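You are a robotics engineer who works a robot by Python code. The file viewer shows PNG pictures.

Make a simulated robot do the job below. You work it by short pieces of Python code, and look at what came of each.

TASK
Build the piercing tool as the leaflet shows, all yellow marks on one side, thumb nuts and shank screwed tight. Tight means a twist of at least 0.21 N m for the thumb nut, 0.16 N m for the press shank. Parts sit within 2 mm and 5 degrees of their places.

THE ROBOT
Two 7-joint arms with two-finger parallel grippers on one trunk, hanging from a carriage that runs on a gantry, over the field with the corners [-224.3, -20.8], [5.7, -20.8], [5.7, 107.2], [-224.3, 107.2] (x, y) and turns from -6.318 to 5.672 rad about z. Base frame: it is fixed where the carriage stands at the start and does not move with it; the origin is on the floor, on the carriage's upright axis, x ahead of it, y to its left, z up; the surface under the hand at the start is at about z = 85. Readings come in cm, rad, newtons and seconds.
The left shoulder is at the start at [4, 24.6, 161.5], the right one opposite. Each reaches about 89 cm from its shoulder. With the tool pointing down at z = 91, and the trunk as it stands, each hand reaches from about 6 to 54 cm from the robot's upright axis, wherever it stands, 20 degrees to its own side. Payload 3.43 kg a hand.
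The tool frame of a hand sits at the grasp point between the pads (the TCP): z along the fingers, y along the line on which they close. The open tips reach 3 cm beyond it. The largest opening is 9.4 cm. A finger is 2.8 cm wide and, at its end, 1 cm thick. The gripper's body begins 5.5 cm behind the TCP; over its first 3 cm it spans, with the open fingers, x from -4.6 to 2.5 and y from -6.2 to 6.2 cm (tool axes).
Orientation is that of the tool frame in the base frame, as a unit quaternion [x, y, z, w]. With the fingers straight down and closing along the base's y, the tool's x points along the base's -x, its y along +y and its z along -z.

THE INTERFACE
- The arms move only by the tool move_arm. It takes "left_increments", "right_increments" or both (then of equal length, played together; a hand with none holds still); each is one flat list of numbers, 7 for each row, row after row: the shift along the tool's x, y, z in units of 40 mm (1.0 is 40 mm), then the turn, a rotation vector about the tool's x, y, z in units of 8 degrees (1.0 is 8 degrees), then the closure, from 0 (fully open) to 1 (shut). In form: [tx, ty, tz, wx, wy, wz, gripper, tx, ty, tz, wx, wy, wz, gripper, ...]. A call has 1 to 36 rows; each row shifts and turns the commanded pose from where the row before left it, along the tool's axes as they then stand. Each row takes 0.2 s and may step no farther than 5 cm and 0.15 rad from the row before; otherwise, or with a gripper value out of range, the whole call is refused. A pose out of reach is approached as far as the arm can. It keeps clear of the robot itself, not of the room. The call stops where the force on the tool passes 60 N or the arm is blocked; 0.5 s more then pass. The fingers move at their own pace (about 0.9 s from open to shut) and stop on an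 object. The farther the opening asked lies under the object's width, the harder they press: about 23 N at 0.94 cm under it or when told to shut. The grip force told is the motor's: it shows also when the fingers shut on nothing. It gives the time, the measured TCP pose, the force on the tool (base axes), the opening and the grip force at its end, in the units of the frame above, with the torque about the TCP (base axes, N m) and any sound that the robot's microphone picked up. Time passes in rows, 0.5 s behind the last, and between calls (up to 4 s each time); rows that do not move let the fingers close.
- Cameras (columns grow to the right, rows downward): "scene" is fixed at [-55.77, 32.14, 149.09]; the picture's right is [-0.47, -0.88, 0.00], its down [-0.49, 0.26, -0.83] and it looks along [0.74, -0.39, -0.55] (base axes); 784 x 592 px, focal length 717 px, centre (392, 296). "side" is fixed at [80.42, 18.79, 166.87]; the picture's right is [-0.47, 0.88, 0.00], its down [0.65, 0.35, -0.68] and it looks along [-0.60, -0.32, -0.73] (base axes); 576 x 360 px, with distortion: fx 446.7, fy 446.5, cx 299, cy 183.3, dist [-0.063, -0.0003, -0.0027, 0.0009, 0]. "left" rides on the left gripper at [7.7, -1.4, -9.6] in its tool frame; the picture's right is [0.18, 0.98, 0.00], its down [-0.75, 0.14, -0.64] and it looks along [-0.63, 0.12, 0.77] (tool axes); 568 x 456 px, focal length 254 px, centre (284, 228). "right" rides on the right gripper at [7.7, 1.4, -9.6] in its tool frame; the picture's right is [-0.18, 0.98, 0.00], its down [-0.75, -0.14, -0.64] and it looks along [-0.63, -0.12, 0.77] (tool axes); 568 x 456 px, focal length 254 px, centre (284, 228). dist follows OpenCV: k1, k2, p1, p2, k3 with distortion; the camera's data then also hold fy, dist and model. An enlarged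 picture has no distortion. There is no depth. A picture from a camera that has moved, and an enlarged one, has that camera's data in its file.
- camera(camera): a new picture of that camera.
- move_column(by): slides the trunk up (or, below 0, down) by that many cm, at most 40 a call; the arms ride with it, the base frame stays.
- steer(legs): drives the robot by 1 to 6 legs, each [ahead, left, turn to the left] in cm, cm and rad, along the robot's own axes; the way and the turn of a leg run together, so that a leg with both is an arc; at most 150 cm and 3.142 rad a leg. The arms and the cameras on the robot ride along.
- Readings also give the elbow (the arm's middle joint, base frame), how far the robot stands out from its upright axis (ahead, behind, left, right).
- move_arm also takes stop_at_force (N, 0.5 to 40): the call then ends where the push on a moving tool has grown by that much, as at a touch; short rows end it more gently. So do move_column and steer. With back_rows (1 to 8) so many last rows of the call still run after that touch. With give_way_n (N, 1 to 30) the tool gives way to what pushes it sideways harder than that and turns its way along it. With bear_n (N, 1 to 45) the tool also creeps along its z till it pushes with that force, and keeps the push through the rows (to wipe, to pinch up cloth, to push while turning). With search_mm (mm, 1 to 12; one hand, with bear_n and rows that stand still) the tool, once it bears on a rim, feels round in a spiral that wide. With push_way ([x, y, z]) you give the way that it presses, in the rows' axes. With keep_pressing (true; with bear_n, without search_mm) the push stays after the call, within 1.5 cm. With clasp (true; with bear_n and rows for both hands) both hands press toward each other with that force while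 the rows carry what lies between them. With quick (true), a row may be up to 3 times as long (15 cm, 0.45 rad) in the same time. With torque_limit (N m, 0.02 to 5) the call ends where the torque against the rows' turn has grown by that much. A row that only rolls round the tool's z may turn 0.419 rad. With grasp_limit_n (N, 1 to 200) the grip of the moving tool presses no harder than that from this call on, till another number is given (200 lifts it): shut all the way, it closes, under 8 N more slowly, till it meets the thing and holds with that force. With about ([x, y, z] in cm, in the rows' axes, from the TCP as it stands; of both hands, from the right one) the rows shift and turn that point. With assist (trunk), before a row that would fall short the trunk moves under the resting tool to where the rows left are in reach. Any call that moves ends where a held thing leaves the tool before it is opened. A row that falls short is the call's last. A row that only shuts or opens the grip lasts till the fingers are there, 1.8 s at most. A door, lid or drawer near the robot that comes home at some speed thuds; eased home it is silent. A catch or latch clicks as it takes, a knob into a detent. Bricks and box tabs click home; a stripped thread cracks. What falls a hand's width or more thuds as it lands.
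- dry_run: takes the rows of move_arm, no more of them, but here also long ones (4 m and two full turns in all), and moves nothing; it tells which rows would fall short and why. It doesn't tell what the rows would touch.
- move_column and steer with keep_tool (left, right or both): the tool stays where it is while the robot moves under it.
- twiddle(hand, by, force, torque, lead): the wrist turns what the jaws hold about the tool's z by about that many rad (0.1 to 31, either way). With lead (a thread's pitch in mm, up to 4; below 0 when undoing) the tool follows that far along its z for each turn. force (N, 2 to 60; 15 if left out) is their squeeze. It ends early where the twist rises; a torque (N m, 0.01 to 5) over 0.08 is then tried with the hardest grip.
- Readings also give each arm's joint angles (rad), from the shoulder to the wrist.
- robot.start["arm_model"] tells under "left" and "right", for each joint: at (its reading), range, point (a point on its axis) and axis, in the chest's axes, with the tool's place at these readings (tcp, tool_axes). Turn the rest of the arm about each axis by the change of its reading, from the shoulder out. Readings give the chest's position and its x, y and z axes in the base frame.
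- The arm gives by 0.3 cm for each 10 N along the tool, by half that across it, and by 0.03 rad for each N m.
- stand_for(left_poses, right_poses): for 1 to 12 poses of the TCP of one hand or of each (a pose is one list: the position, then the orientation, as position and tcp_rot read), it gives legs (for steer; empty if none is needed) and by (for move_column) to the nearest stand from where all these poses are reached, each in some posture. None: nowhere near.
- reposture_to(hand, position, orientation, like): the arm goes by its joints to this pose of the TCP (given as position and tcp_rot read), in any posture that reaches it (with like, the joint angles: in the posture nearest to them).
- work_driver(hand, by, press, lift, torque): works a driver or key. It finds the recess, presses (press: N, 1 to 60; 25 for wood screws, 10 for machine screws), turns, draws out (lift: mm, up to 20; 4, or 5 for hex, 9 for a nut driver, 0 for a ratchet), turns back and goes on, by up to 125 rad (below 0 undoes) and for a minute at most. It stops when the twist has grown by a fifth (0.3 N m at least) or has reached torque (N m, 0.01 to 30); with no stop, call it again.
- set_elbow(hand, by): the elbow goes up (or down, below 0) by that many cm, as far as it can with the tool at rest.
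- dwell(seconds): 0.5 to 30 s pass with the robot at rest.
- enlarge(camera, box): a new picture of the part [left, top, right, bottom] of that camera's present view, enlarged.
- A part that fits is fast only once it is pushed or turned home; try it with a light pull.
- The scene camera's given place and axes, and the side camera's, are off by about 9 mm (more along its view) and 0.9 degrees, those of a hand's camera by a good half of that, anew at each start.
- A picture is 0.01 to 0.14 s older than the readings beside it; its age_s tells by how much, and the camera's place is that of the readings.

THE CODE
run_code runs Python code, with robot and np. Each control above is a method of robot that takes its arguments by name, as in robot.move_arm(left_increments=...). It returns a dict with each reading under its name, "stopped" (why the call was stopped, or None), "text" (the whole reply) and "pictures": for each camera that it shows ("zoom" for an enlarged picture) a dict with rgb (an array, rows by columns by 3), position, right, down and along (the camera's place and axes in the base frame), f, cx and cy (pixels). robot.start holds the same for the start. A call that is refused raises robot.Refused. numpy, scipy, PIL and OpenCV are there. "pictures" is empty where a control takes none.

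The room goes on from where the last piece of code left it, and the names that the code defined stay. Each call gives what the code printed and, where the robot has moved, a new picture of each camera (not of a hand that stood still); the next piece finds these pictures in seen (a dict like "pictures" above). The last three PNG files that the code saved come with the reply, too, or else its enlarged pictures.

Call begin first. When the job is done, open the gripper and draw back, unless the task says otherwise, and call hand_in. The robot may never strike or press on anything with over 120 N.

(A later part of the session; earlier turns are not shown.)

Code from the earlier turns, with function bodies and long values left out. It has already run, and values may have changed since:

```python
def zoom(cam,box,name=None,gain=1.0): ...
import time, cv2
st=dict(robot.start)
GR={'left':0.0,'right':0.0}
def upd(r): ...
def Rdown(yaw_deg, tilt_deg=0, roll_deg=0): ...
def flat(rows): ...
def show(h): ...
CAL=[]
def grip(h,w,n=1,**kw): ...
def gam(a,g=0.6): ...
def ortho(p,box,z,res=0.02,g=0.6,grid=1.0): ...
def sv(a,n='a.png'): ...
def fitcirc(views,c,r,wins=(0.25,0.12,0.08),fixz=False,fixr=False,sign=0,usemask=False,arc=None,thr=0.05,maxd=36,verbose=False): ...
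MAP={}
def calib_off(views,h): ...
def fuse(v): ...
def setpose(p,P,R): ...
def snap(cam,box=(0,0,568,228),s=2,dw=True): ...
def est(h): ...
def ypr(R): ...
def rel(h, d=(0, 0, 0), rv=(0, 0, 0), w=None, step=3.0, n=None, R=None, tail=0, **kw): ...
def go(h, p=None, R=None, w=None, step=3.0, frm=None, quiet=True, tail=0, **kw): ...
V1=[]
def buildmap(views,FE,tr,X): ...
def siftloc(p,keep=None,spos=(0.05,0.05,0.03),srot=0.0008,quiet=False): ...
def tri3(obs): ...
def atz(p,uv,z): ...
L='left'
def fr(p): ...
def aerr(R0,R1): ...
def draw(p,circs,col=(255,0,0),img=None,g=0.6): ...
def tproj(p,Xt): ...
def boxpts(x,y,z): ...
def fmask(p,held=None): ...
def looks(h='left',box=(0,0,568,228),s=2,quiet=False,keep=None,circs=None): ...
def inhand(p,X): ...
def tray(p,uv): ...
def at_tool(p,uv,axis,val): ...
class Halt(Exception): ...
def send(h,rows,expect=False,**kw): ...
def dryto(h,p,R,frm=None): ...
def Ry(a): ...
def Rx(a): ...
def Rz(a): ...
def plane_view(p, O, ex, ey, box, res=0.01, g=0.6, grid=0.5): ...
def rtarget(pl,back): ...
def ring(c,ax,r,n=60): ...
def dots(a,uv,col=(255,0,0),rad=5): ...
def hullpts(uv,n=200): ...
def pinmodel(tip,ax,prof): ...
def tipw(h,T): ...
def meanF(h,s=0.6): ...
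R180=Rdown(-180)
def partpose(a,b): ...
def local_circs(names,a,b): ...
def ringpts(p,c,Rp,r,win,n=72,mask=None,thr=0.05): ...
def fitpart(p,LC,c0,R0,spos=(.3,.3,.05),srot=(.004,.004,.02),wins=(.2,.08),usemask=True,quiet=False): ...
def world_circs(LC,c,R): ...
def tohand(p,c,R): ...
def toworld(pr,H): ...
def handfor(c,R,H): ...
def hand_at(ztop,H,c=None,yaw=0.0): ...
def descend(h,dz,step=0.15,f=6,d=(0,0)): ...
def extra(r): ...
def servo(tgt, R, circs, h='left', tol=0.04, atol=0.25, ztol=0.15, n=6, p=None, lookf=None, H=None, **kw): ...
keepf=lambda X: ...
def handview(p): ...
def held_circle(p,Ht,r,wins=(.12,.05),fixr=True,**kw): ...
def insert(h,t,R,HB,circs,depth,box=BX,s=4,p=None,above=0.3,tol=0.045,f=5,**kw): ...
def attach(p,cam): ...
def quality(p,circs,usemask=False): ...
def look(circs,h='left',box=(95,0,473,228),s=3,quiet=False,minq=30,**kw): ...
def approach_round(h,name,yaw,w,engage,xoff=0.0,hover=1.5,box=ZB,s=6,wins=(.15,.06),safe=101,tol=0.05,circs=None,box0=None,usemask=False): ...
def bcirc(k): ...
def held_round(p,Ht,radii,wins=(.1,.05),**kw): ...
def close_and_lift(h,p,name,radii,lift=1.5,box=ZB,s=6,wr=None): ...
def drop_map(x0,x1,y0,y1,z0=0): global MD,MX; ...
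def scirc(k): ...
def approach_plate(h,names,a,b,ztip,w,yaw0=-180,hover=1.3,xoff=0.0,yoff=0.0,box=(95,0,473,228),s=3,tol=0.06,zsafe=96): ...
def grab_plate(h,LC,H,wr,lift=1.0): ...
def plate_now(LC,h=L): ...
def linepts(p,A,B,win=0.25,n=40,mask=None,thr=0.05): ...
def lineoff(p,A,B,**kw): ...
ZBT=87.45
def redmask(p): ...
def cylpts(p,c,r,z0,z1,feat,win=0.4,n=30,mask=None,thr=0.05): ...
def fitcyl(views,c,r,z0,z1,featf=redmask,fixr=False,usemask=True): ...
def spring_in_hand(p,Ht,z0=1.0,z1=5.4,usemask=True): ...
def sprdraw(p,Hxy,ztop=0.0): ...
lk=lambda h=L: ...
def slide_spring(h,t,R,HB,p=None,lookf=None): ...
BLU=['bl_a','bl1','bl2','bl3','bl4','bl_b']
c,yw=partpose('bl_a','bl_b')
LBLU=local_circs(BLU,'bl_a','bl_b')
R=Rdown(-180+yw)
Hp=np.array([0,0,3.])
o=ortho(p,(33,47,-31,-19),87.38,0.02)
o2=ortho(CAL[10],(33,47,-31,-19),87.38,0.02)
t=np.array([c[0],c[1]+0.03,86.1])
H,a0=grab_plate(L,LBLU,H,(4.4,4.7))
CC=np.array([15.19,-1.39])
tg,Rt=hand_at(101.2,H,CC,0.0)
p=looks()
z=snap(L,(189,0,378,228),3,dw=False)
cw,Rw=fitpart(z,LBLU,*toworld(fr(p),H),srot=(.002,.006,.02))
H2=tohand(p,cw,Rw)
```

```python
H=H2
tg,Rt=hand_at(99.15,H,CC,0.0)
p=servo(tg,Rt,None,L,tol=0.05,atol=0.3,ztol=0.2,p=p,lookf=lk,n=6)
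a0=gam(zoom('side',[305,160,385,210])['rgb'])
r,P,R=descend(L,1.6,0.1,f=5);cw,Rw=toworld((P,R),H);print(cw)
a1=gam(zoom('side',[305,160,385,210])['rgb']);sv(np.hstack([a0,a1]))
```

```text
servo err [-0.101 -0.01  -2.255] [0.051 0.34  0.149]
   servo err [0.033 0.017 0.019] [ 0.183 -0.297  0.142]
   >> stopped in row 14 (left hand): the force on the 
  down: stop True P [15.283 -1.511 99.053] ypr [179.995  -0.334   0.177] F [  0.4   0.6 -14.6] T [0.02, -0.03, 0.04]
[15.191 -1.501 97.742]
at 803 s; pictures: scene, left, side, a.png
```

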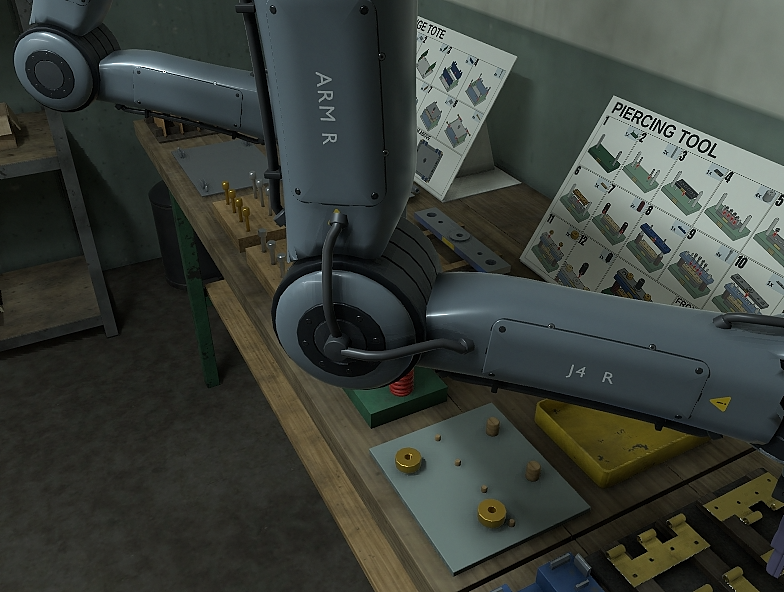

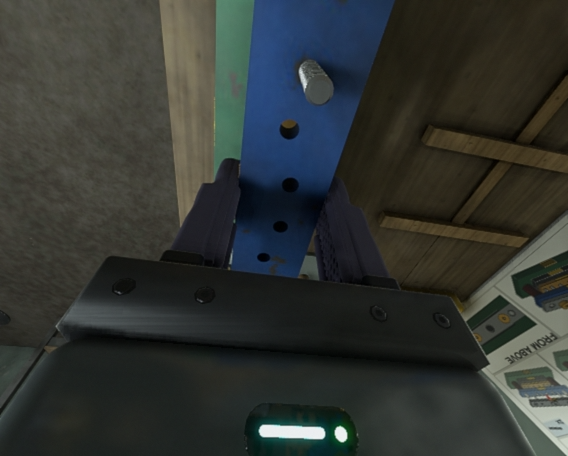

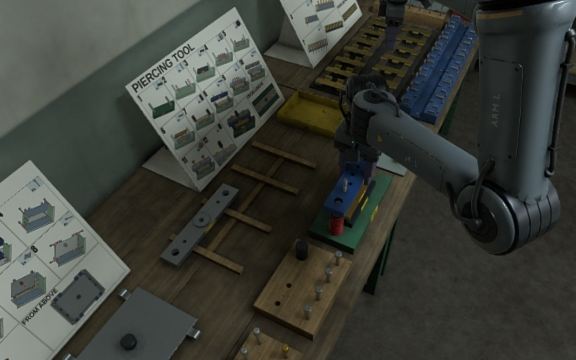

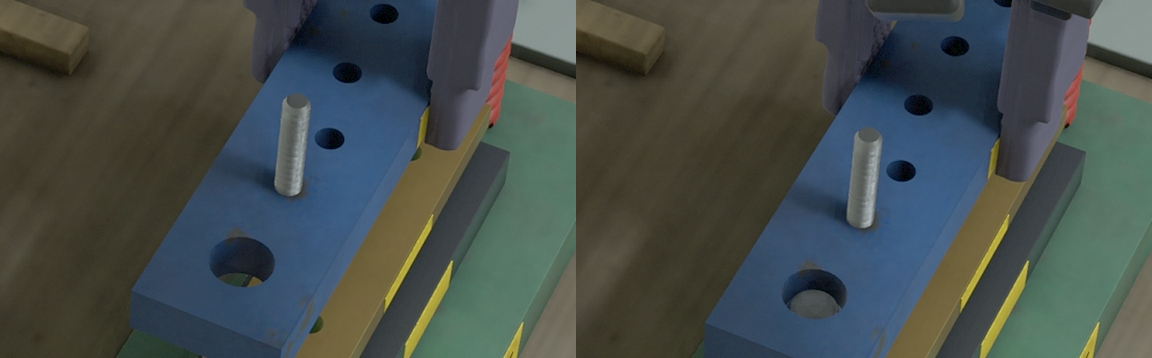

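```python
for i in range(6):
    p,cw,Rw=plate_now(LBLU)
    if cw[2]<95.2: break
    e=CC-cw[:2]
    r,P,R=descend(L,min(1.0,cw[2]-94.7),0.1,f=7,d=e*0.8)
sv(gam(zoom('side',[295,160,391,220])['rgb']))
```

```text
plate [15.168 -1.424 97.762] [-0.141  0.194 -0.024] F [0.8, 1.4, -14.0] T [0.05, -0.03, 0.05]
  down: stop False P [15.229 -1.508 98.219] ypr [179.972  -0.239   0.233] F [  0.4   1.5 -13.1] T [0.02, -0.11, 0.05]
  plate [15.181 -1.429 96.909] [-0.147  0.08  -0.034] F [0.7, 1.3, -12.2] T [0.07, -0.07, 0.06]
  down: stop False P [15.265 -1.499 97.12 ] ypr [179.976  -0.262   0.207] F [  0.1   1.4 -12.9] T [0.05, -0.08, 0.02]
  plate [15.179 -1.428 95.843] [-0.159  0.117 -0.025] F [1.3, 1.8, -12.7] T [0.04, -0.06, 0.05]
   >> stopped in row 11 (left hand): the force on the 
  down: stop True P [15.272 -1.435 96.391] ypr [179.912  -0.252  -0.145] F [  1.1   1.4 -12.8] T [0.0, -0.07, 0.04]
  plate [15.18  -1.424 95.107] [ 0.163  0.073 -0.067] F [0.1, 0.9, -13.3] T [0.01, -0.12, 0.08]
at 815 s; pictures: scene, left, side, a.png
```

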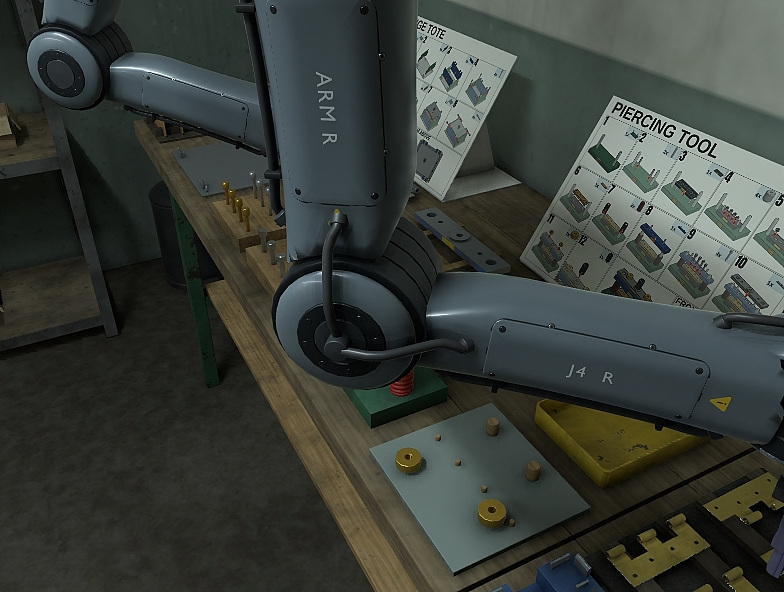

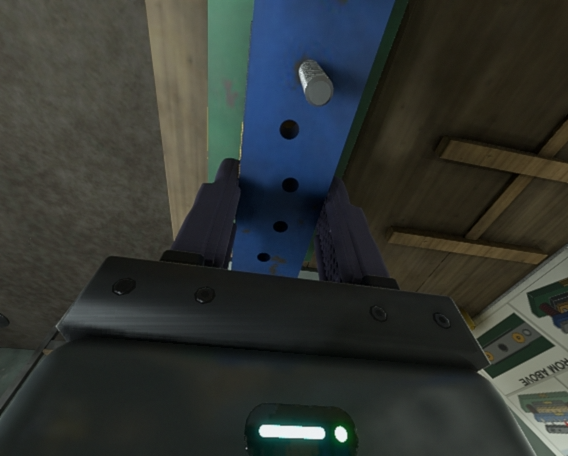

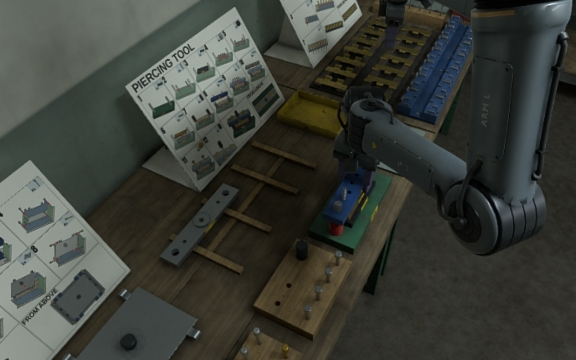

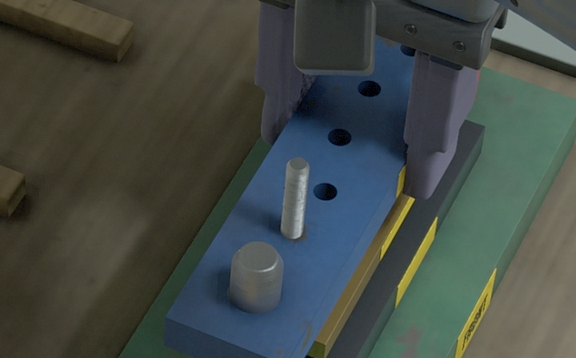

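```python
rel(L,(0,0,-0.25),step=0.1);print(meanF(L))
grip(L,6.0,2);rel(L,(0,0,4),step=1,stop_at_force=4);rel(L,(0,0,4.5),step=1.5,stop_at_force=5)
drop_map(2.5,28,-4.5,1.8,87.6)
W=[]
for pp,yw in(([18,-6,105],-120),([12,-6,105],-65)):
    print(dryto(L,pp,Rdown(yw)))
    go(L,pp,Rdown(yw),w=9.4);p=looks(L);z=snap(L,(60,0,508,200),3,dw=False);setpose(z,*fr(p));W.append(z)
    cB,RB=fitpart(z,LBLU[1:5],[15.19,-1.4,95.05],Rz(0),spos=(.3,.3,.1));print(cB,np.degrees(RB.as_rotvec()))
for i in range(4):
    x,q=fitcirc(W,cB+RB.apply(LBLU[i+1][:3]),.435,usemask=True,wins=(.12,.06));MAP['H%d'%(i+1)]=x;print(x,q,x[:2]-MAP['S%d'%(i+1)][:2],x[:2]-MAP['B%d'%(i+1)][:2])
sv(np.vstack([ortho(w,(2,28,-4.5,1.5),98.6,0.025) for w in W]))
```

```text
[-0.6  0.2 -6.5]
every row is in reach
  sift 172 med 0.47 corr [-0.028 -0.014  0.064] [-0.012  0.001 -0.018] -> P [ 17.901  -5.941 105.099] ypr [-120.196   -0.147   -0.183]
  part 4 circ inl 288/288 corr [-0.006 -0.025  0.011] [-0.038 -0.054 -0.148]
[15.184 -1.425 95.061] [-0.038 -0.054 -0.148]
every row is in reach
  sift 93 med 0.41 corr [ 0.059 -0.002  0.097] [ 0.022 -0.024 -0.037] -> P [ 12.031  -5.962 105.079] ypr [-64.624  -0.196   0.131]
  part 4 circ inl 287/288 corr [-0.033 -0.016  0.041] [-0.01   0.023 -0.144]
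[15.157 -1.416 95.091] [-0.01   0.023 -0.144]
[11.084 -1.117 95.025  0.437] (144, 144, 0.0029) [-0.026  0.018] [-0.    -0.056]
[13.78  -1.721 95.036  0.437] (144, 144, 0.0025) [-0.037 -0.007] [ 0.002 -0.04 ]
[16.576 -1.726 95.041  0.437] (144, 144, 0.0023) [-0.038 -0.037] [-0.008 -0.108]
[19.273 -1.131 95.047  0.437] (144, 144, 0.0028) [-0.027 -0.063] [-0.03 -0.13]
at 828 s; pictures: scene, left, side, a.png
```

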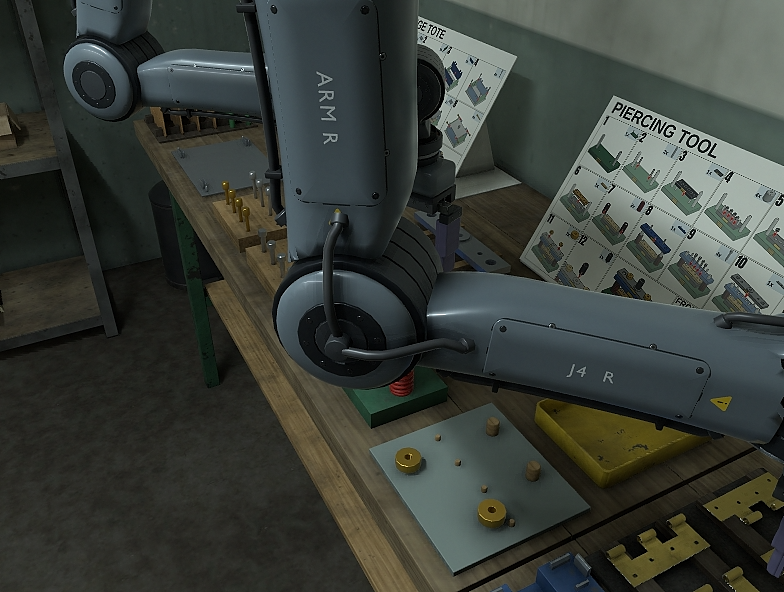

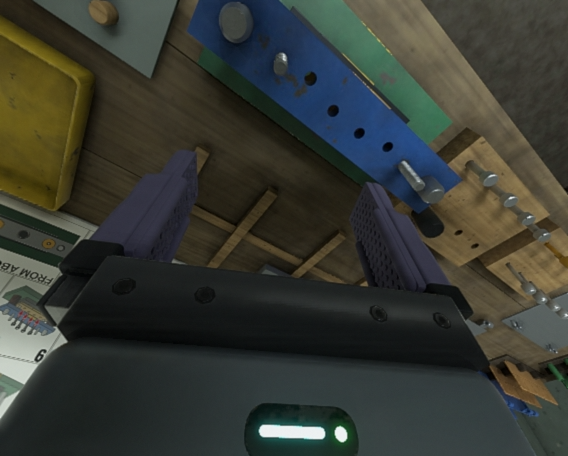

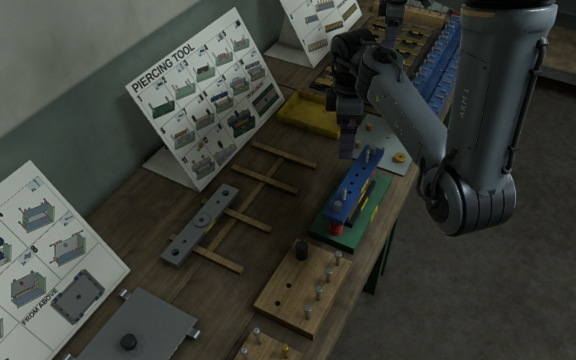

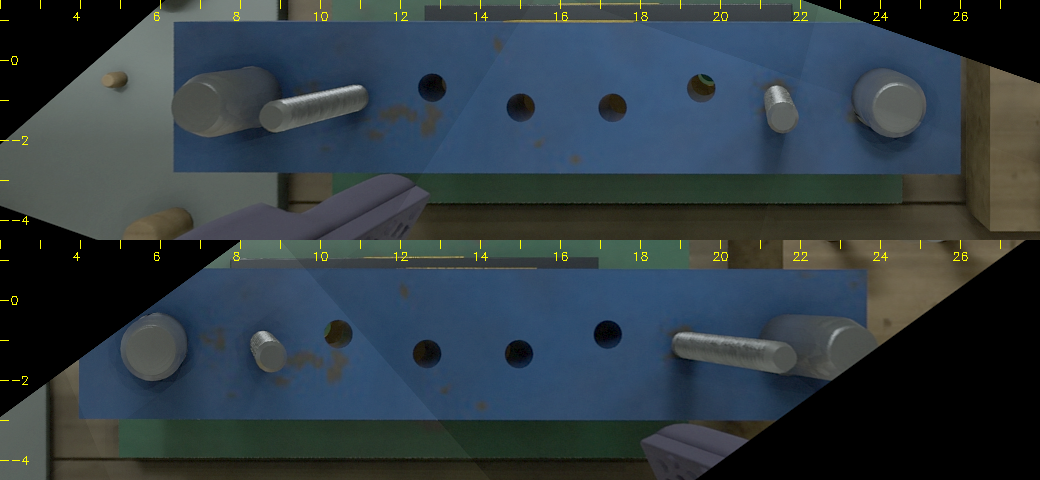

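```python
go(L,[30,-6,104.5],Rdown(-110),w=2.5);go(L,[36,0,101],Rdown(-110));p=looks();z=snap(L,(142,0,426,152),4,dw=False);setpose(z,*fr(p));W=[z]
print(dryto(L,[36,2,100],Rdown(-160)))
go(L,[35,2,100],Rdown(-160));p=looks();z=snap(L,(142,0,426,190),4,dw=False);setpose(z,*fr(p));W.append(z)
for i,x0 in enumerate((32.65,37.155,41.65,46.14)):
    x,q=fitcirc(W+V1,(x0,2.585,91.96),.617,wins=(.06,.04),usemask=True,fixz=True);print(x,q);MAP['pu%d'%(i+1)]=np.r_[x[:3],.617]
sv(np.vstack([ortho(w,(30,48,0,5),91.96,0.018) for w in W]))
```

```text
sift 155 med 0.29 corr [-0.007  0.017  0.151] [-0.018 -0.032 -0.017] -> P [ 35.924  -0.05  101.036] ypr [-110.034    0.365    0.196]
left hand would fall short: row 2, 3, 4, 5, 6, 7, 8 (row 2: the arm would meet the robot's body; short by 0.1 cm and 0.052 rad; another posture of the arm reaches the last pose; with assist the robot looks for a place from which the rows are in reach)
   >> left hand out of reach, approached as far as the arm can: row 2 (row 2: the arm would meet the robot's body; short by 0.1 cm and 0.052 rad)
left t 834.2 p [ 35.84   0.43 100.95] ypr [-119.231    0.041    0.157] F [-0.9, 0.1, 0.2] T [0.02, 0.03, -0.02] w 2.47 gf 0.1 stop None
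Traceback (most recent call last):
  File "code92", line 4, in <module>
    go(L,[35,2,100],Rdown(-160));p=looks();z=snap(L,(142,0,426,190),4,dw=False);setpose(z,*fr(p));W.append(z)
    ~~^^^^^^^^^^^^^^^^^^^^^^^^^^
  File "code22", line 12, in go
    r=send(h,rows[:36],**kw); rows=rows[36:]
  File "code29", line 6, in send
    show(h); raise Halt(str(r['stopped']))
             ^^^^^^^^^^^^^^^^^^^^^^^^^^^^^
Halt: None
at 834 s; pictures: scene, left, side, 1626_zoom.png, 1627_zoom.png, 1628_zoom.png
```

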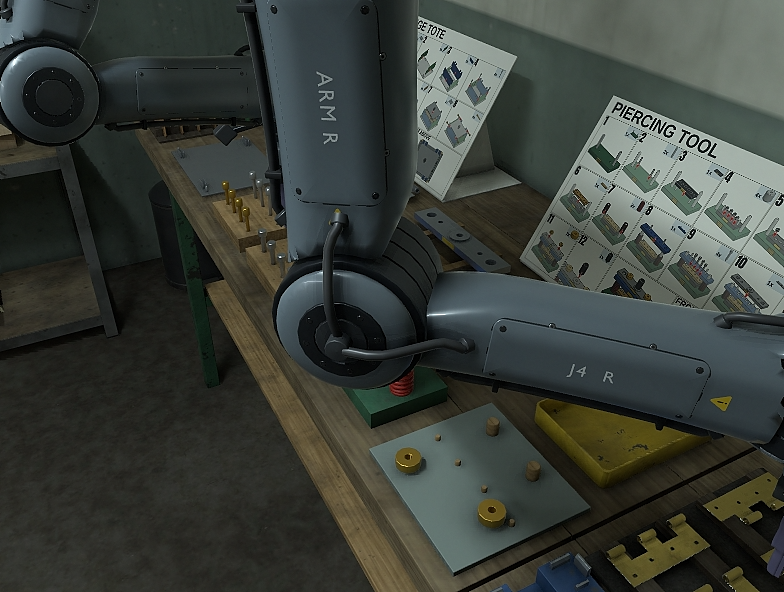

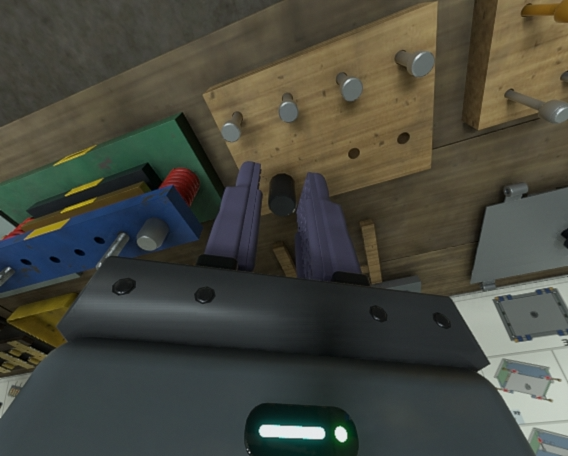

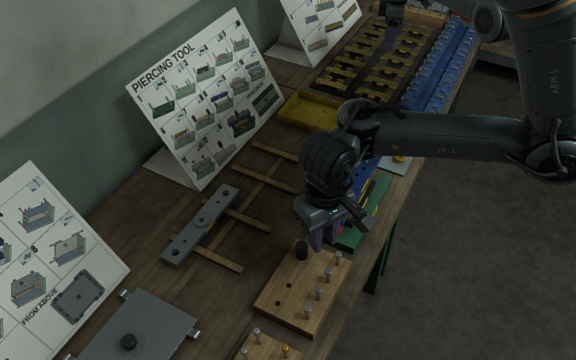

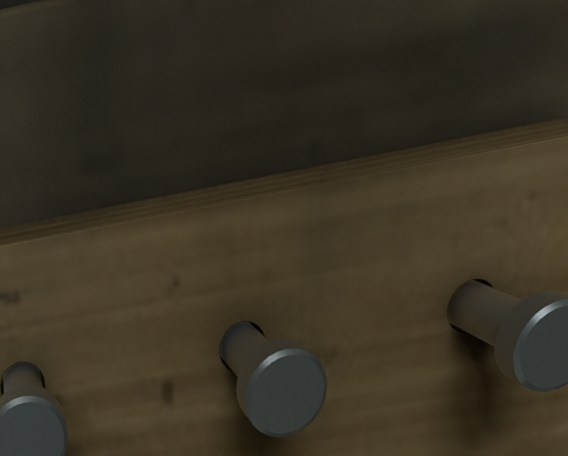

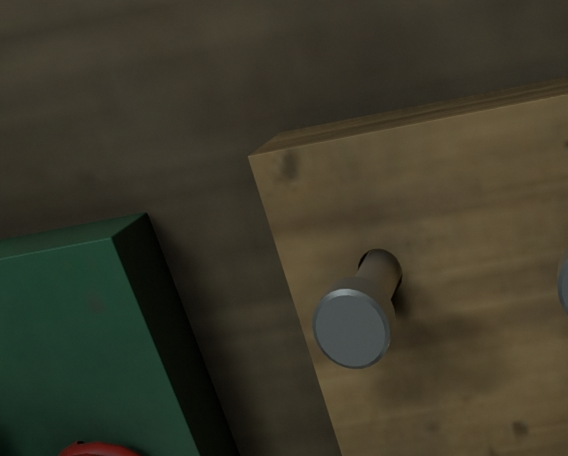

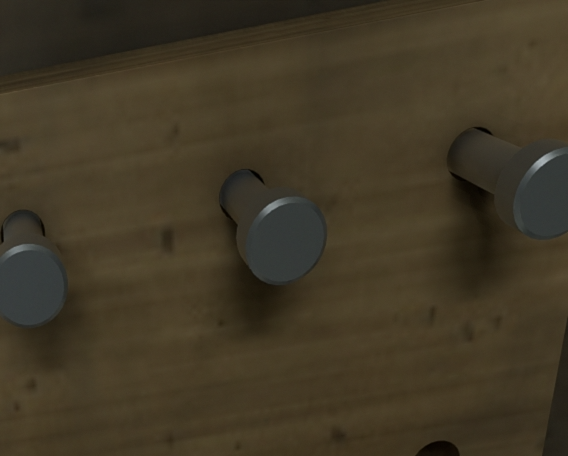

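```python
def send(h,rows,expect=False,check=True,**kw):
    if check and np.abs(np.array(rows)[:,:6]).sum()>0:
        t=robot.dry_run(**{h+'_increments':flat(rows)})['text']
        if 'every row' not in t: raise Halt('dry: '+t)
    r=upd(robot.move_arm(**{h+'_increments':flat(rows)},**kw)); GR[h]=rows[-1][6]; extra(r)
    if 'out of reach' in r['text'] or (r['stopped'] and not expect):
        show(h); raise Halt(str(r['stopped']))
    return r
r=upd(robot.move_column(by=6.5,keep_tool='both'));extra(r);print(st['chest position'],st['trunk travel left (down, up)']);show(L);print(st['left_joint angles'])
p=looks();z=snap(L,(142,0,450,152),4,dw=False);setpose(z,*fr(p));W.append(z)
for i,x0 in enumerate((32.65,37.155,41.65,46.14)):
    x,q=fitcirc(W,(x0,2.585,91.96),.617,wins=(.06,.04),usemask=True,fixz=True);print(x,q);MAP['pu%d'%(i+1)]=np.r_[x[:3],.617]
for yw in(-90,-135,-180):
    print(yw,[dryto(L,[x0,2.6,zz],Rdown(yw))[:60] for x0 in(32.65,46.1) for zz in (94.2,102)])
print([dryto(L,[x0,-1.2,107],R180)[:80] for x0 in(11,19.3)])
sv(np.vstack([ortho(w,(30,48,0,5),91.96,0.018) for w in W]))
```

```text
>> left hand out of reach, approached as far as the arm can: row 1
[4.63, 19.81, 155.55] [-70.9, 7.2]
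left t 834.7 p [ 35.84   0.43 100.95] ypr [-119.231    0.041    0.157] F [0.2, 0.3, -0.1] T [-0.02, -0.01, 0.0] w 2.47 gf 0.0 stop None
[-0.541, -0.192, 0.117, 2.079, 1.089, -1.452, -1.794]
  sift 155 med 0.24 corr [-0.015 -0.016  0.085] [-0.002 -0.006  0.033] -> P [ 35.768   0.291 100.885] ypr [-119.268    0.067    0.187]
[32.665  2.585 91.96   0.616] (117, 117, 0.0021)
[37.156  2.582 91.96   0.617] (104, 104, 0.0019)
[41.648  2.58  91.96   0.616] (93, 93, 0.0015)
[46.177  2.578 91.96   0.637] (77, 77, 0.0103)
-90 ['left hand would fall short: row 1, 2, 3, 4, 5 (row 1: the ar', 'every row is in reach', 'left hand would fall short: row 1, 2, 3, 4, 5 (row 1: the ar', 'every row is in reach']
-135 ['left hand would fall short: row 1, 2, 3 (row 1: the arm woul', 'every row is in reach', 'left hand would fall short: row 1, 2, 3, 4, 5 (row 1: the ar', 'every row is in reach']
-180 ['left hand would fall short: row 1, 2, 3, 4, 5, 6, 7, 8, 9 (r', 'every row is in reach', 'left hand would fall short: row 1, 2, 3, 4, 5, 6, 7, 8, 9 (r', 'left hand would fall short: row 8, 9 (row 8: the arm would m']
['every row is in reach', 'every row is in reach']
at 835 s; pictures: scene, side, a.png
```

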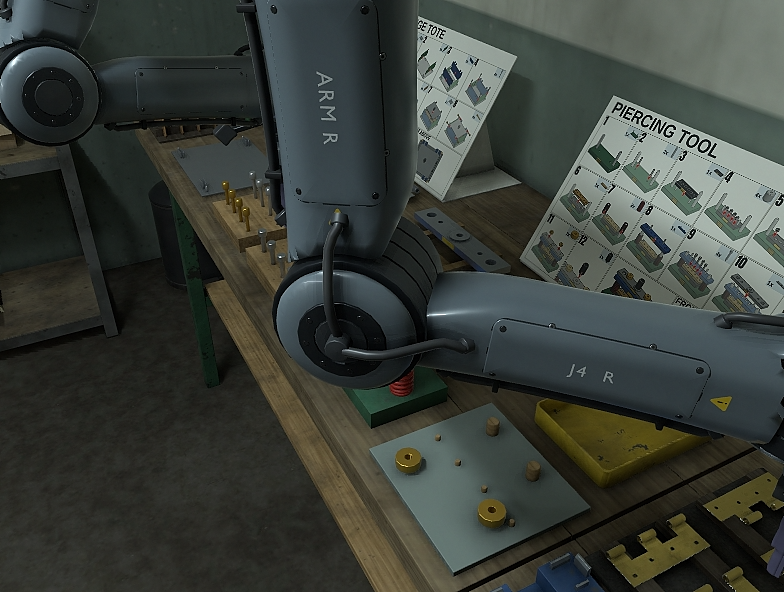

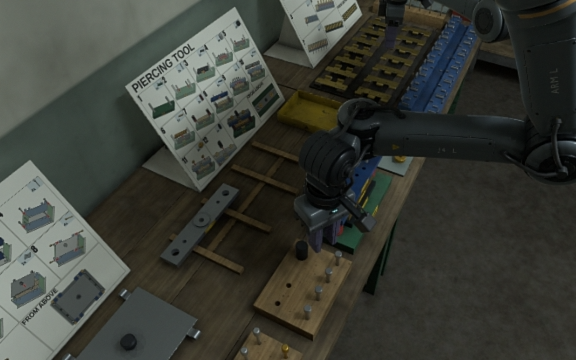

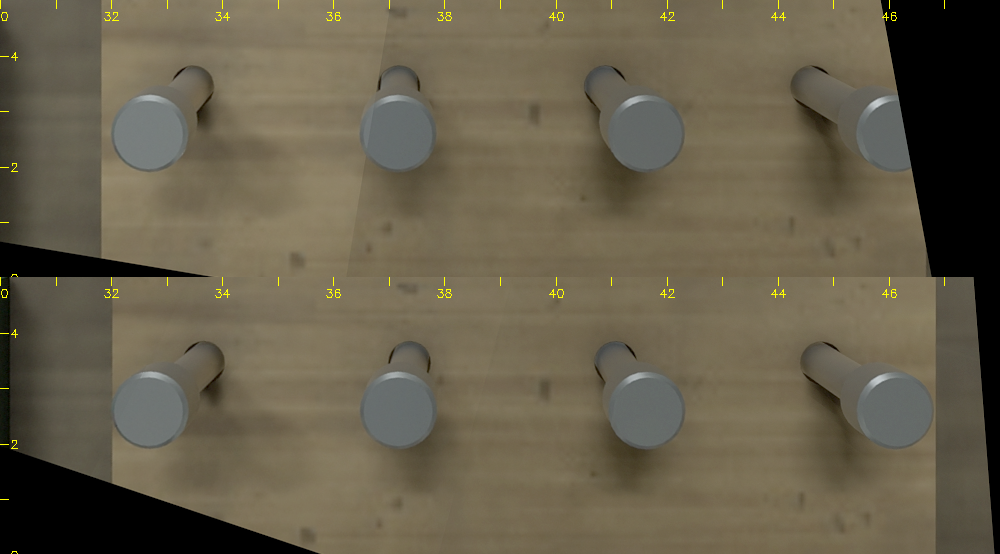

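```python
MAP['pu4'][0]=46.145
go(L,[35,-10,104],Rdown(-100))
r=upd(robot.move_column(by=6.0,keep_tool='both'));extra(r);print(st['chest position'],st['trunk travel left (down, up)']);show(L);print(st['left_joint angles'],st['left_elbow'])
for yw in(-60,-90,-135):
    print(yw,[dryto(L,[x0,2.6,zz],Rdown(yw))[:70] for x0 in(32.65,46.1) for zz in (94.2,102)])
sv(np.zeros((8,8,3),np.uint8))
```

```text
[4.78, 19.74, 161.55] [-76.9, 1.2]
left t 838.2 p [ 34.98 -10.04 103.88] ypr [-100.14     0.161   -0.014] F [0.3, 0.1, 0.4] T [-0.03, 0.0, 0.03] w 2.47 gf 0.0 stop None
[-0.253, -0.096, 0.047, 1.782, 1.089, -1.478, -1.332] [26.03, 20.92, 128.17]
-60 ['every row is in reach', 'every row is in reach', 'every row is in reach', 'every row is in reach']
-90 ['every row is in reach', 'every row is in reach', 'every row is in reach', 'every row is in reach']
-135 ['every row is in reach', 'every row is in reach', 'every row is in reach', 'every row is in reach']
at 838 s; pictures: scene, left, side, a.png
```

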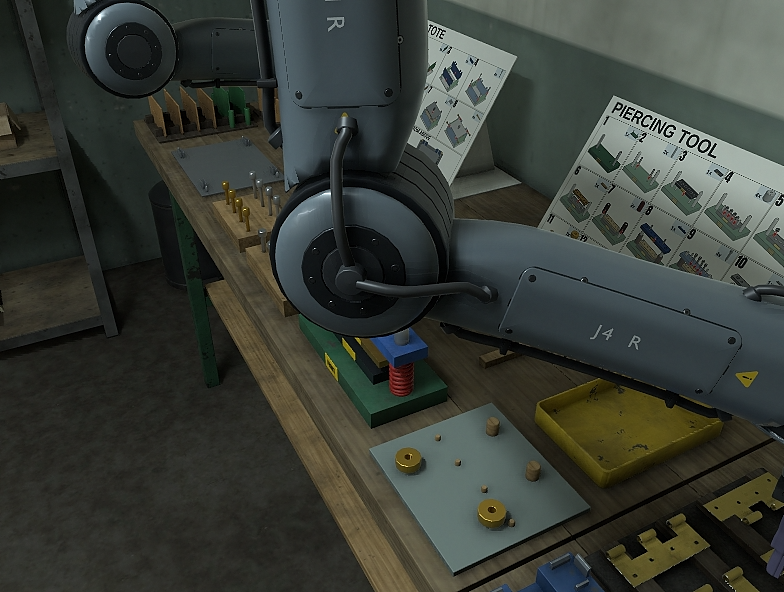

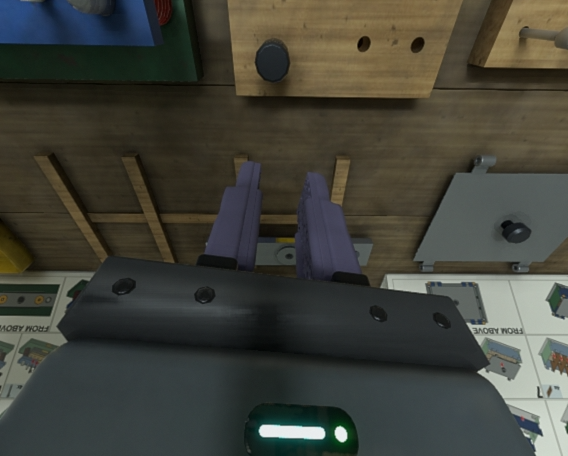

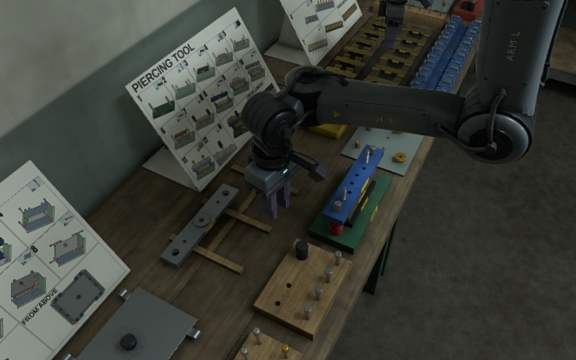

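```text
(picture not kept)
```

```python
def pick_punch(k,yaw=-90):
    go(L,[MAP[k][0],-1,103],Rdown(yaw),w=2.5)
    p=approach_round(L,k,yaw,2.5,0.8,wins=(.15,.06),safe=None,hover=1.2,tol=0.06)
    Ht=inhand(p,MAP[k][:3]);ax=p['Rt'].inv().apply([0,0,-1]);a0=draw(p,[k])
    grip(L,0,2);show(L);assert 1.15<st['left_grip_width']<1.45
    rel(L,(0,0,3.2),step=0.4,stop_at_force=6);show(L)
    rel(L,(0,0,4.8),step=1.2,stop_at_force=6)
    z=snap(L,(237,125,331,215),6);Ht2=held_round(z,Ht*[1,0,1],(.617,));print('held',Ht2,Ht,ax)
    return Ht2,ax,z,a0
Ht,ax,z,a0=pick_punch('pu1')
a=draw(handview(z),[np.r_[Rdown(0).apply(Ht),.617]])
sv(a,'a.png');sv(gam(zoom('side',[255,190,375,265])['rgb']),'b.png')
```

```text
servo err [-0.02   0.054 -0.129] [0.083 0.01  0.093]
   servo err [ 0.003 -0.012  0.088] [0.112 0.082 0.06 ]
   servo err [-0.014  0.018 -0.051] [ 0.108 -0.02   0.044]
  in hand [ 0.017 -0.014  2.251]
left t 849.1 p [32.66  2.69 94.25] ypr [-90.081  -0.081  -0.081] F [-0.3, -0.7, -0.1] T [0.0, -0.01, 0.0] w 1.27 gf 22.4 stop None
left t 851.1 p [32.89  2.63 97.59] ypr [-90.081  -0.081  -0.081] F [0.3, -0.6, -0.3] T [0.01, -0.02, 0.01] w 1.27 gf 23.5 stop None
  part 1 circ inl 23/23 corr [ 0.005 -0.016  0.   ] [-0. -0.  0.]
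held [ 0.012 -0.016  2.251] [ 0.017 -0.014  2.251] [0.002 0.    1.   ]
at 854 s; pictures: scene, left, side, a.png, b.png
```

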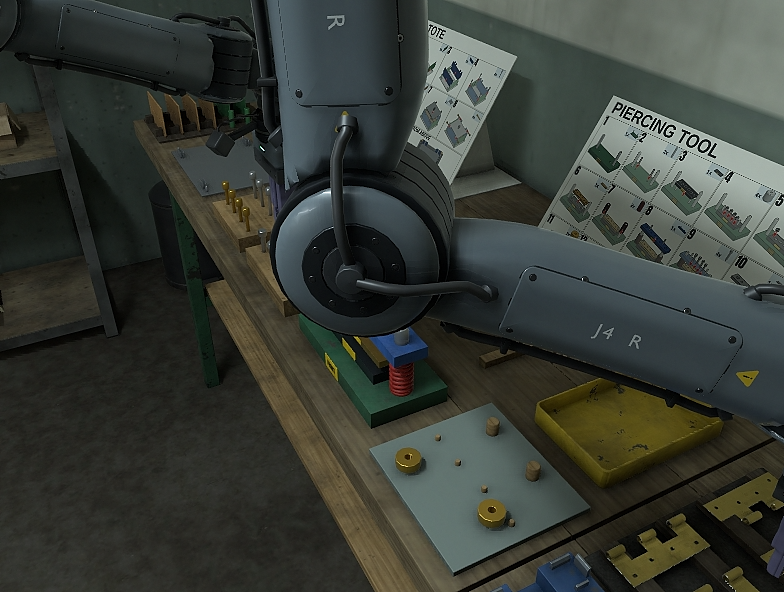

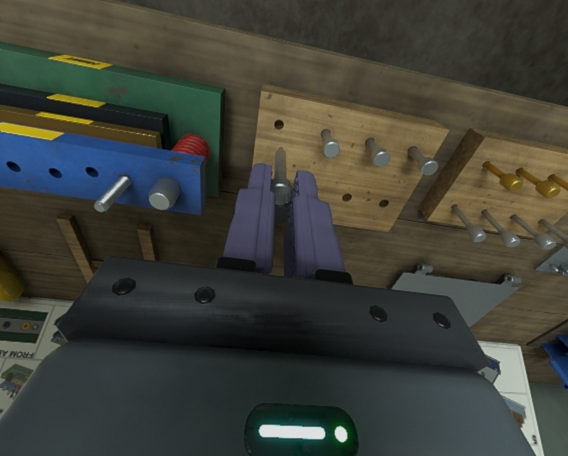

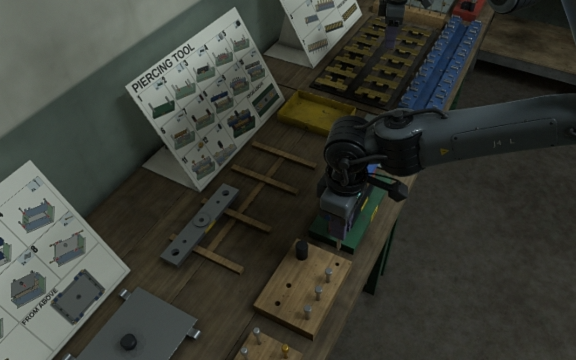

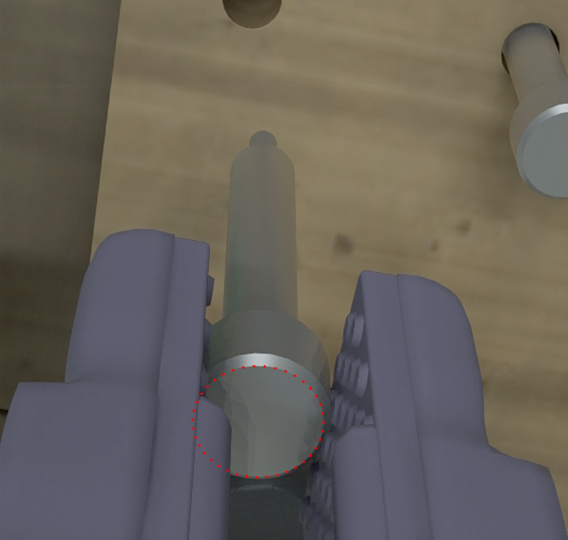

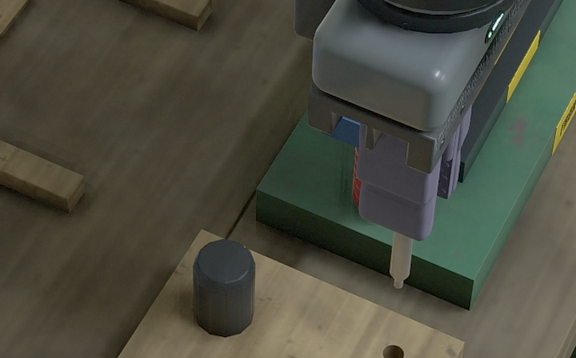

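```python
print(at_tool(z,(263,131),0,Ht[0]+.17)-Ht,at_tool(z,(262,146),0,Ht[0]+.30)-Ht,at_tool(z,(262,146),0,Ht[0]+.4)-Ht,at_tool(z,(262,310),0,Ht[0]+.7)-Ht)
PL=float((at_tool(z,(263,131),0,Ht[0]+.17)-Ht)[2]);print(PL)
PUNP=[(0,.17),(.6,.17),(.75,.3),(1.0,.4),(4.5,.4)]
def punch_overlay(p,TIP,AX,a=None):
    a=gam(p['rgb']).copy() if a is None else a
    dots(a,tproj(p,ring(TIP,AX,.17,24)),(255,255,0),4)
    return dots(a,hullpts(tproj(p,pinmodel(TIP,AX,PUNP[2:])),70),(255,255,0),4)
def carry_punch(k,TIP):
    t=MAP[k][:3]
    go(L,[est(L)[0][0],-10,106],Rdown(-110))
    go(L,[t[0],-9,107],R180)
    P,R=est(L);print('tip',P+R.apply(TIP));assert (P+R.apply(TIP))[2]>97.3
    go(L,t+[0,0,2.5]-R180.apply(TIP),R180,stop_at_force=3)
    return t
AX=np.array([0,0,1.]);TIP=Ht+[0,0,PL]
t=carry_punch('H1',TIP)
BX3=(213,30,355,180)
p=look(['H1','H2','H3'],box=BX3,s=4,usemask=True);print(p['P']+p['Rt'].apply(TIP)-t)
z=snap(L,(237,105,331,195),6,dw=False);setpose(z,*fr(p));sv(punch_overlay(z,TIP,AX,draw(z,['H1','H2'])))
```

```text
[ 0.17  -0.011  6.585] [ 0.3   -0.043  5.787] [ 0.4   -0.06   5.542] [ 0.7   -0.091  0.89 ]
6.585276725698347
tip [11.399 -9.134 98.403]
  loc 3 circles, inl 216/216 corr [0.032 0.008 0.067] [ 0.001 -0.001  0.001] -> P [ 10.907  -1.035 106.36 ] ypr [-179.849   -0.155    0.06 ]
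[-0.189  0.088  2.498]
at 862 s; pictures: scene, left, side, a.png
```

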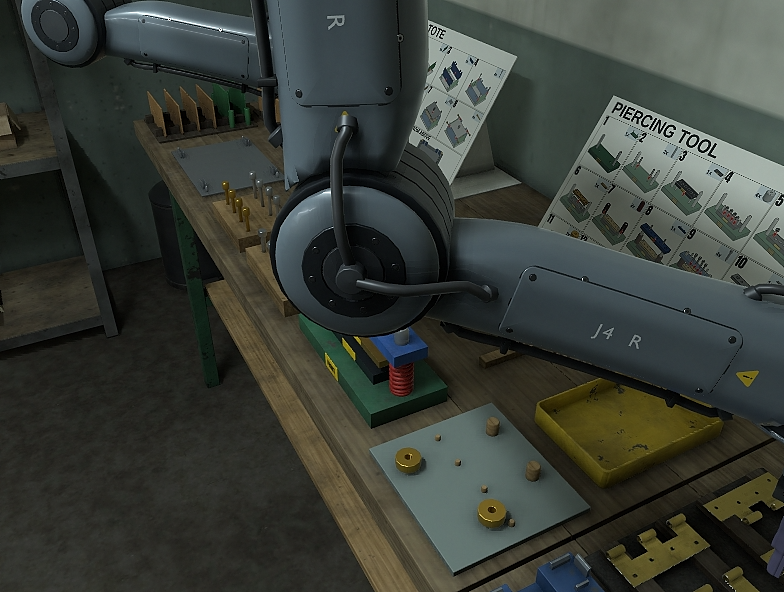

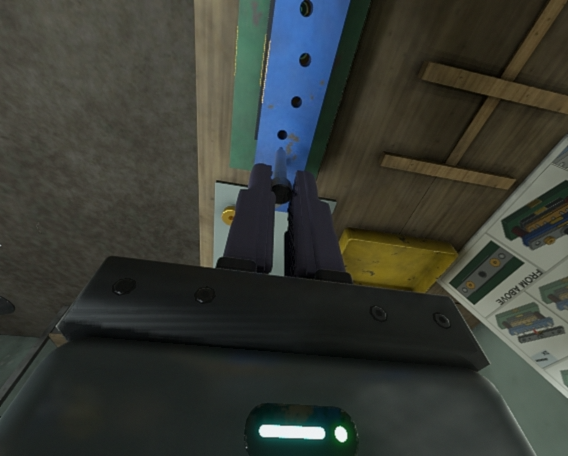

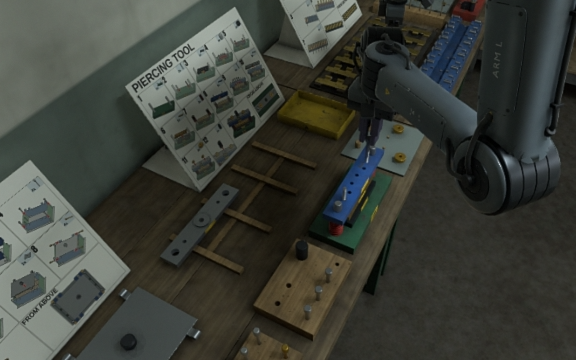

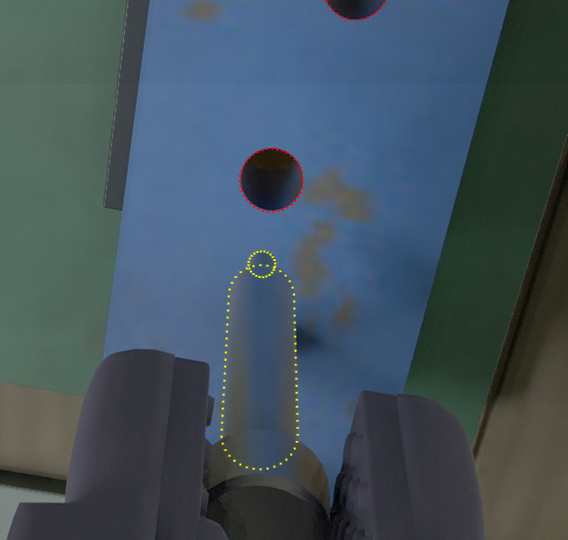

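```python
def feed_punch(k,TIP,circs,p=None,box=BX3,**kw):
    t=MAP[k][:3];lf=lambda: look(circs,box=box,s=4,usemask=True,quiet=True,**kw)
    p=servo(t+[0,0,0.5],R180,None,L,tol=0.05,atol=0.4,ztol=0.25,H=TIP,p=p,lookf=lf,n=5)
    zend=t[2]-(PL-0.9)
    for dz,stp in((2.2,.12),(1.8,.2),(1.2,.1),(9,.1)):
        b=p['P']+p['Rt'].apply(TIP);e=t[:2]-b[:2]
        if np.hypot(*e)<0.05: e*=0
        r,P,Rt=descend(L,min(dz,b[2]-zend-0.05),stp,f=3,d=e)
        p=lf();b=p['P']+p['Rt'].apply(TIP);print('   tip',b-t,'to go %.2f'%(b[2]-zend))
        if r['stopped'] or b[2]-zend<0.2: break
    return b[2]-zend,p
togo,p=feed_punch('H1',TIP,['H2','H3'],p)
if togo<0.3:
    grip(L,2.2,2);rel(L,(0,0,1.5),step=.5,stop_at_force=3)
p=look(['H2','H3'],box=(213,60,355,210),s=4,usemask=True)
sv(draw(p,[np.r_[MAP['H1'][:2],95.94,.617]]))
```

```text
servo err [ 0.189 -0.088 -1.998] [ 0.061 -0.155 -0.151]
   servo err [-0.016 -0.024 -0.038] [ 0.02   0.005 -0.06 ]
  down: stop False P [ 10.923  -1.218 101.998] ypr [-179.876    0.002   -0.006] F [-0.6  0.   0.2] T [-0.03, 0.01, 0.01]
   tip [-0.115 -0.049 -1.82 ] to go 3.87
  down: stop False P [ 11.25   -1.129 100.225] ypr [-179.838   -0.167   -0.012] F [-1.8 -0.3  0.2] T [-0.06, 0.11, 0.0]
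   tip [ 0.074 -0.014 -3.575] to go 2.11
  down: stop False P [11.139 -1.209 99.07 ] ypr [-179.836    0.027   -0.015] F [ 0.5  0.1 -0.5] T [0.0, 0.0, 0.02]
   tip [ 0.001 -0.027 -4.751] to go 0.93
  down: stop False P [11.093 -1.218 98.216] ypr [-179.911    0.077    0.032] F [-0.5  1.3  1.6] T [-0.01, 0.01, 0.02]
   tip [-0.011 -0.042 -5.612] to go 0.07
  loc 2 circles, inl 144/144 corr [ 0.022 -0.005  0.037] [-0.001 -0.002  0.001] -> P [11.022 -1.109 99.695] ypr [-179.896   -0.013    0.056]
at 882 s; pictures: scene, left, side, a.png
```

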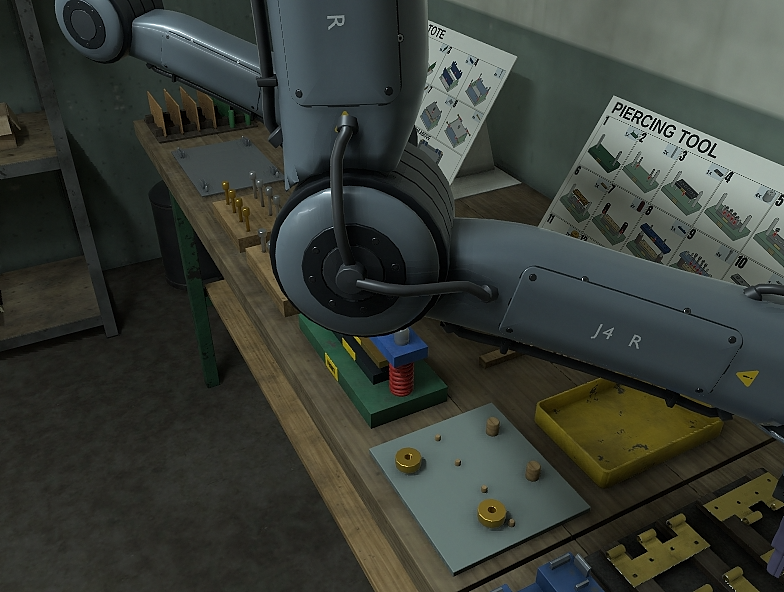

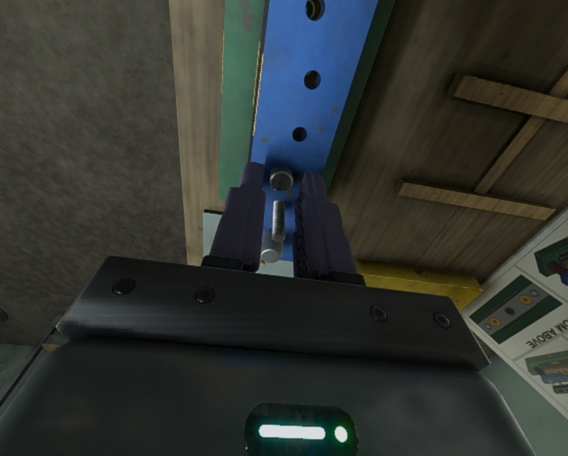

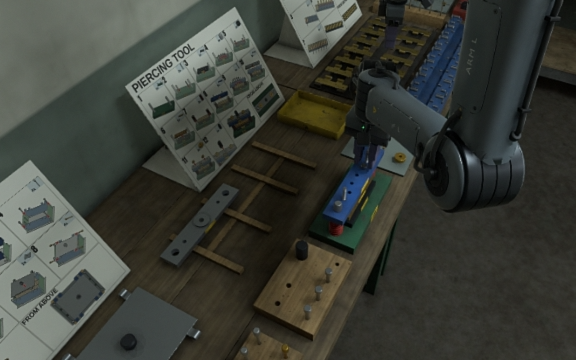

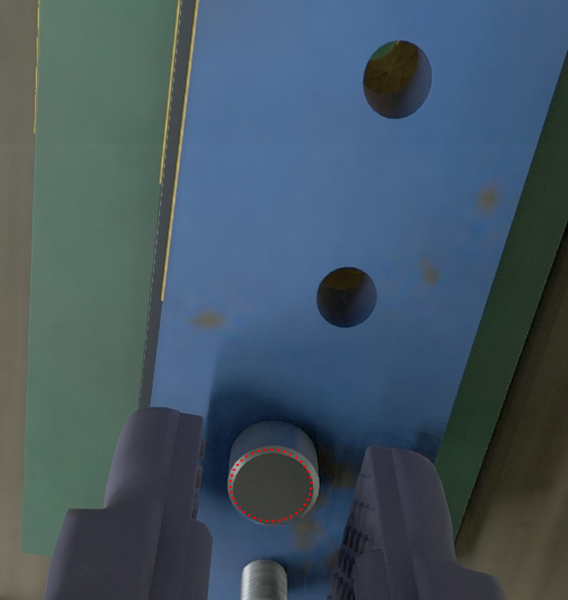

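```python
def to_block():
    P,R=est(L);rel(L,(0,0,105-P[2]),step=1.5,stop_at_force=5)
    go(L,[P[0]+3,-9,105],Rdown(-150));go(L,[35,-9,104],Rdown(-100))
def fetch(k,hk,circs,box=BX3,**kw):
    to_block();Ht,ax,z,a0=pick_punch(k);TIP=Ht+[0,0,PL];a0=punch_overlay(z,TIP,AX)
    t=carry_punch(hk,TIP)
    p=look(circs,box=box,s=4,usemask=True,**kw);print(p['P']+p['Rt'].apply(TIP)-t)
    z=snap(L,(237,105,331,195),6,dw=False);setpose(z,*fr(p));sv(np.hstack([a0[:,140:400],punch_overlay(z,TIP,AX,draw(z,circs))[:,140:400]]));return TIP,p
TIP,p=fetch('pu2','H2',['H2','H3','H4'])
```

```text
servo err [ 0.071  0.051 -0.02 ] [ 0.213 -0.031  0.065]
   servo err [0.115 0.023 0.023] [ 0.233 -0.102  0.082]
   servo err [0.029 0.07  0.027] [ 0.231 -0.075  0.068]
   servo err [-0.011 -0.026  0.023] [ 0.219 -0.036  0.121]
  in hand [-0.029 -0.012  2.177]
left t 898.8 p [37.24  2.8  94.44] ypr [-90.     -0.243  -0.081] F [0.7, -0.3, 0.4] T [-0.01, 0.01, -0.01] w 1.24 gf 23.0 stop None
left t 900.9 p [37.25  2.81 97.65] ypr [-90.     -0.243  -0.081] F [0.4, -0.6, 0.1] T [0.02, -0.02, 0.03] w 1.24 gf 22.7 stop None
Traceback (most recent call last):
  File "code58", line 5, in held_round
    q=handview(p);c,_=fitpart(q,[np.array([0,0,0,r]) for r in radii],Rdown(0).apply(Ht),Rz(0),spos=(.1,.1,.002),srot=(1e-4,)*3,wins=wins,**kw)
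                      ~~~~~~~^^^^^^^^^^^^^^^^^^^^^^^^^^^^^^^^^^^^^^^^^^^^^^^^^^^^^^^^^^^^^^^^^^^^^^^^^^^^^^^^^^^^^^^^^^^^^^^^^^^^^^^^^^^^^^^^^
  File "code47", line 22, in fitpart
    x=least_squares(tot,x,x_scale=[.05]*3+[.001]*3).x
      ~~~~~~~~~~~~~^^^^^^^^^^^^^^^^^^^^^^^^^^^^^^^^
  File "code47", line 21, in tot
    r=res(y);r=np.sign(r)*k*np.sqrt(np.log1p((r/k)**2));return np.concatenate([r/.02,y[:3]/spos,y[3:]/srot])
  File "code47", line 18, in res
    return np.concatenate(o)
           ~~~~~~~~~~~~~~^^^
ValueError: need at least one array to concatenate
at 904 s; pictures: scene, left, side, 1819_zoom.png, 1826_zoom.png, 1827_zoom.png
```

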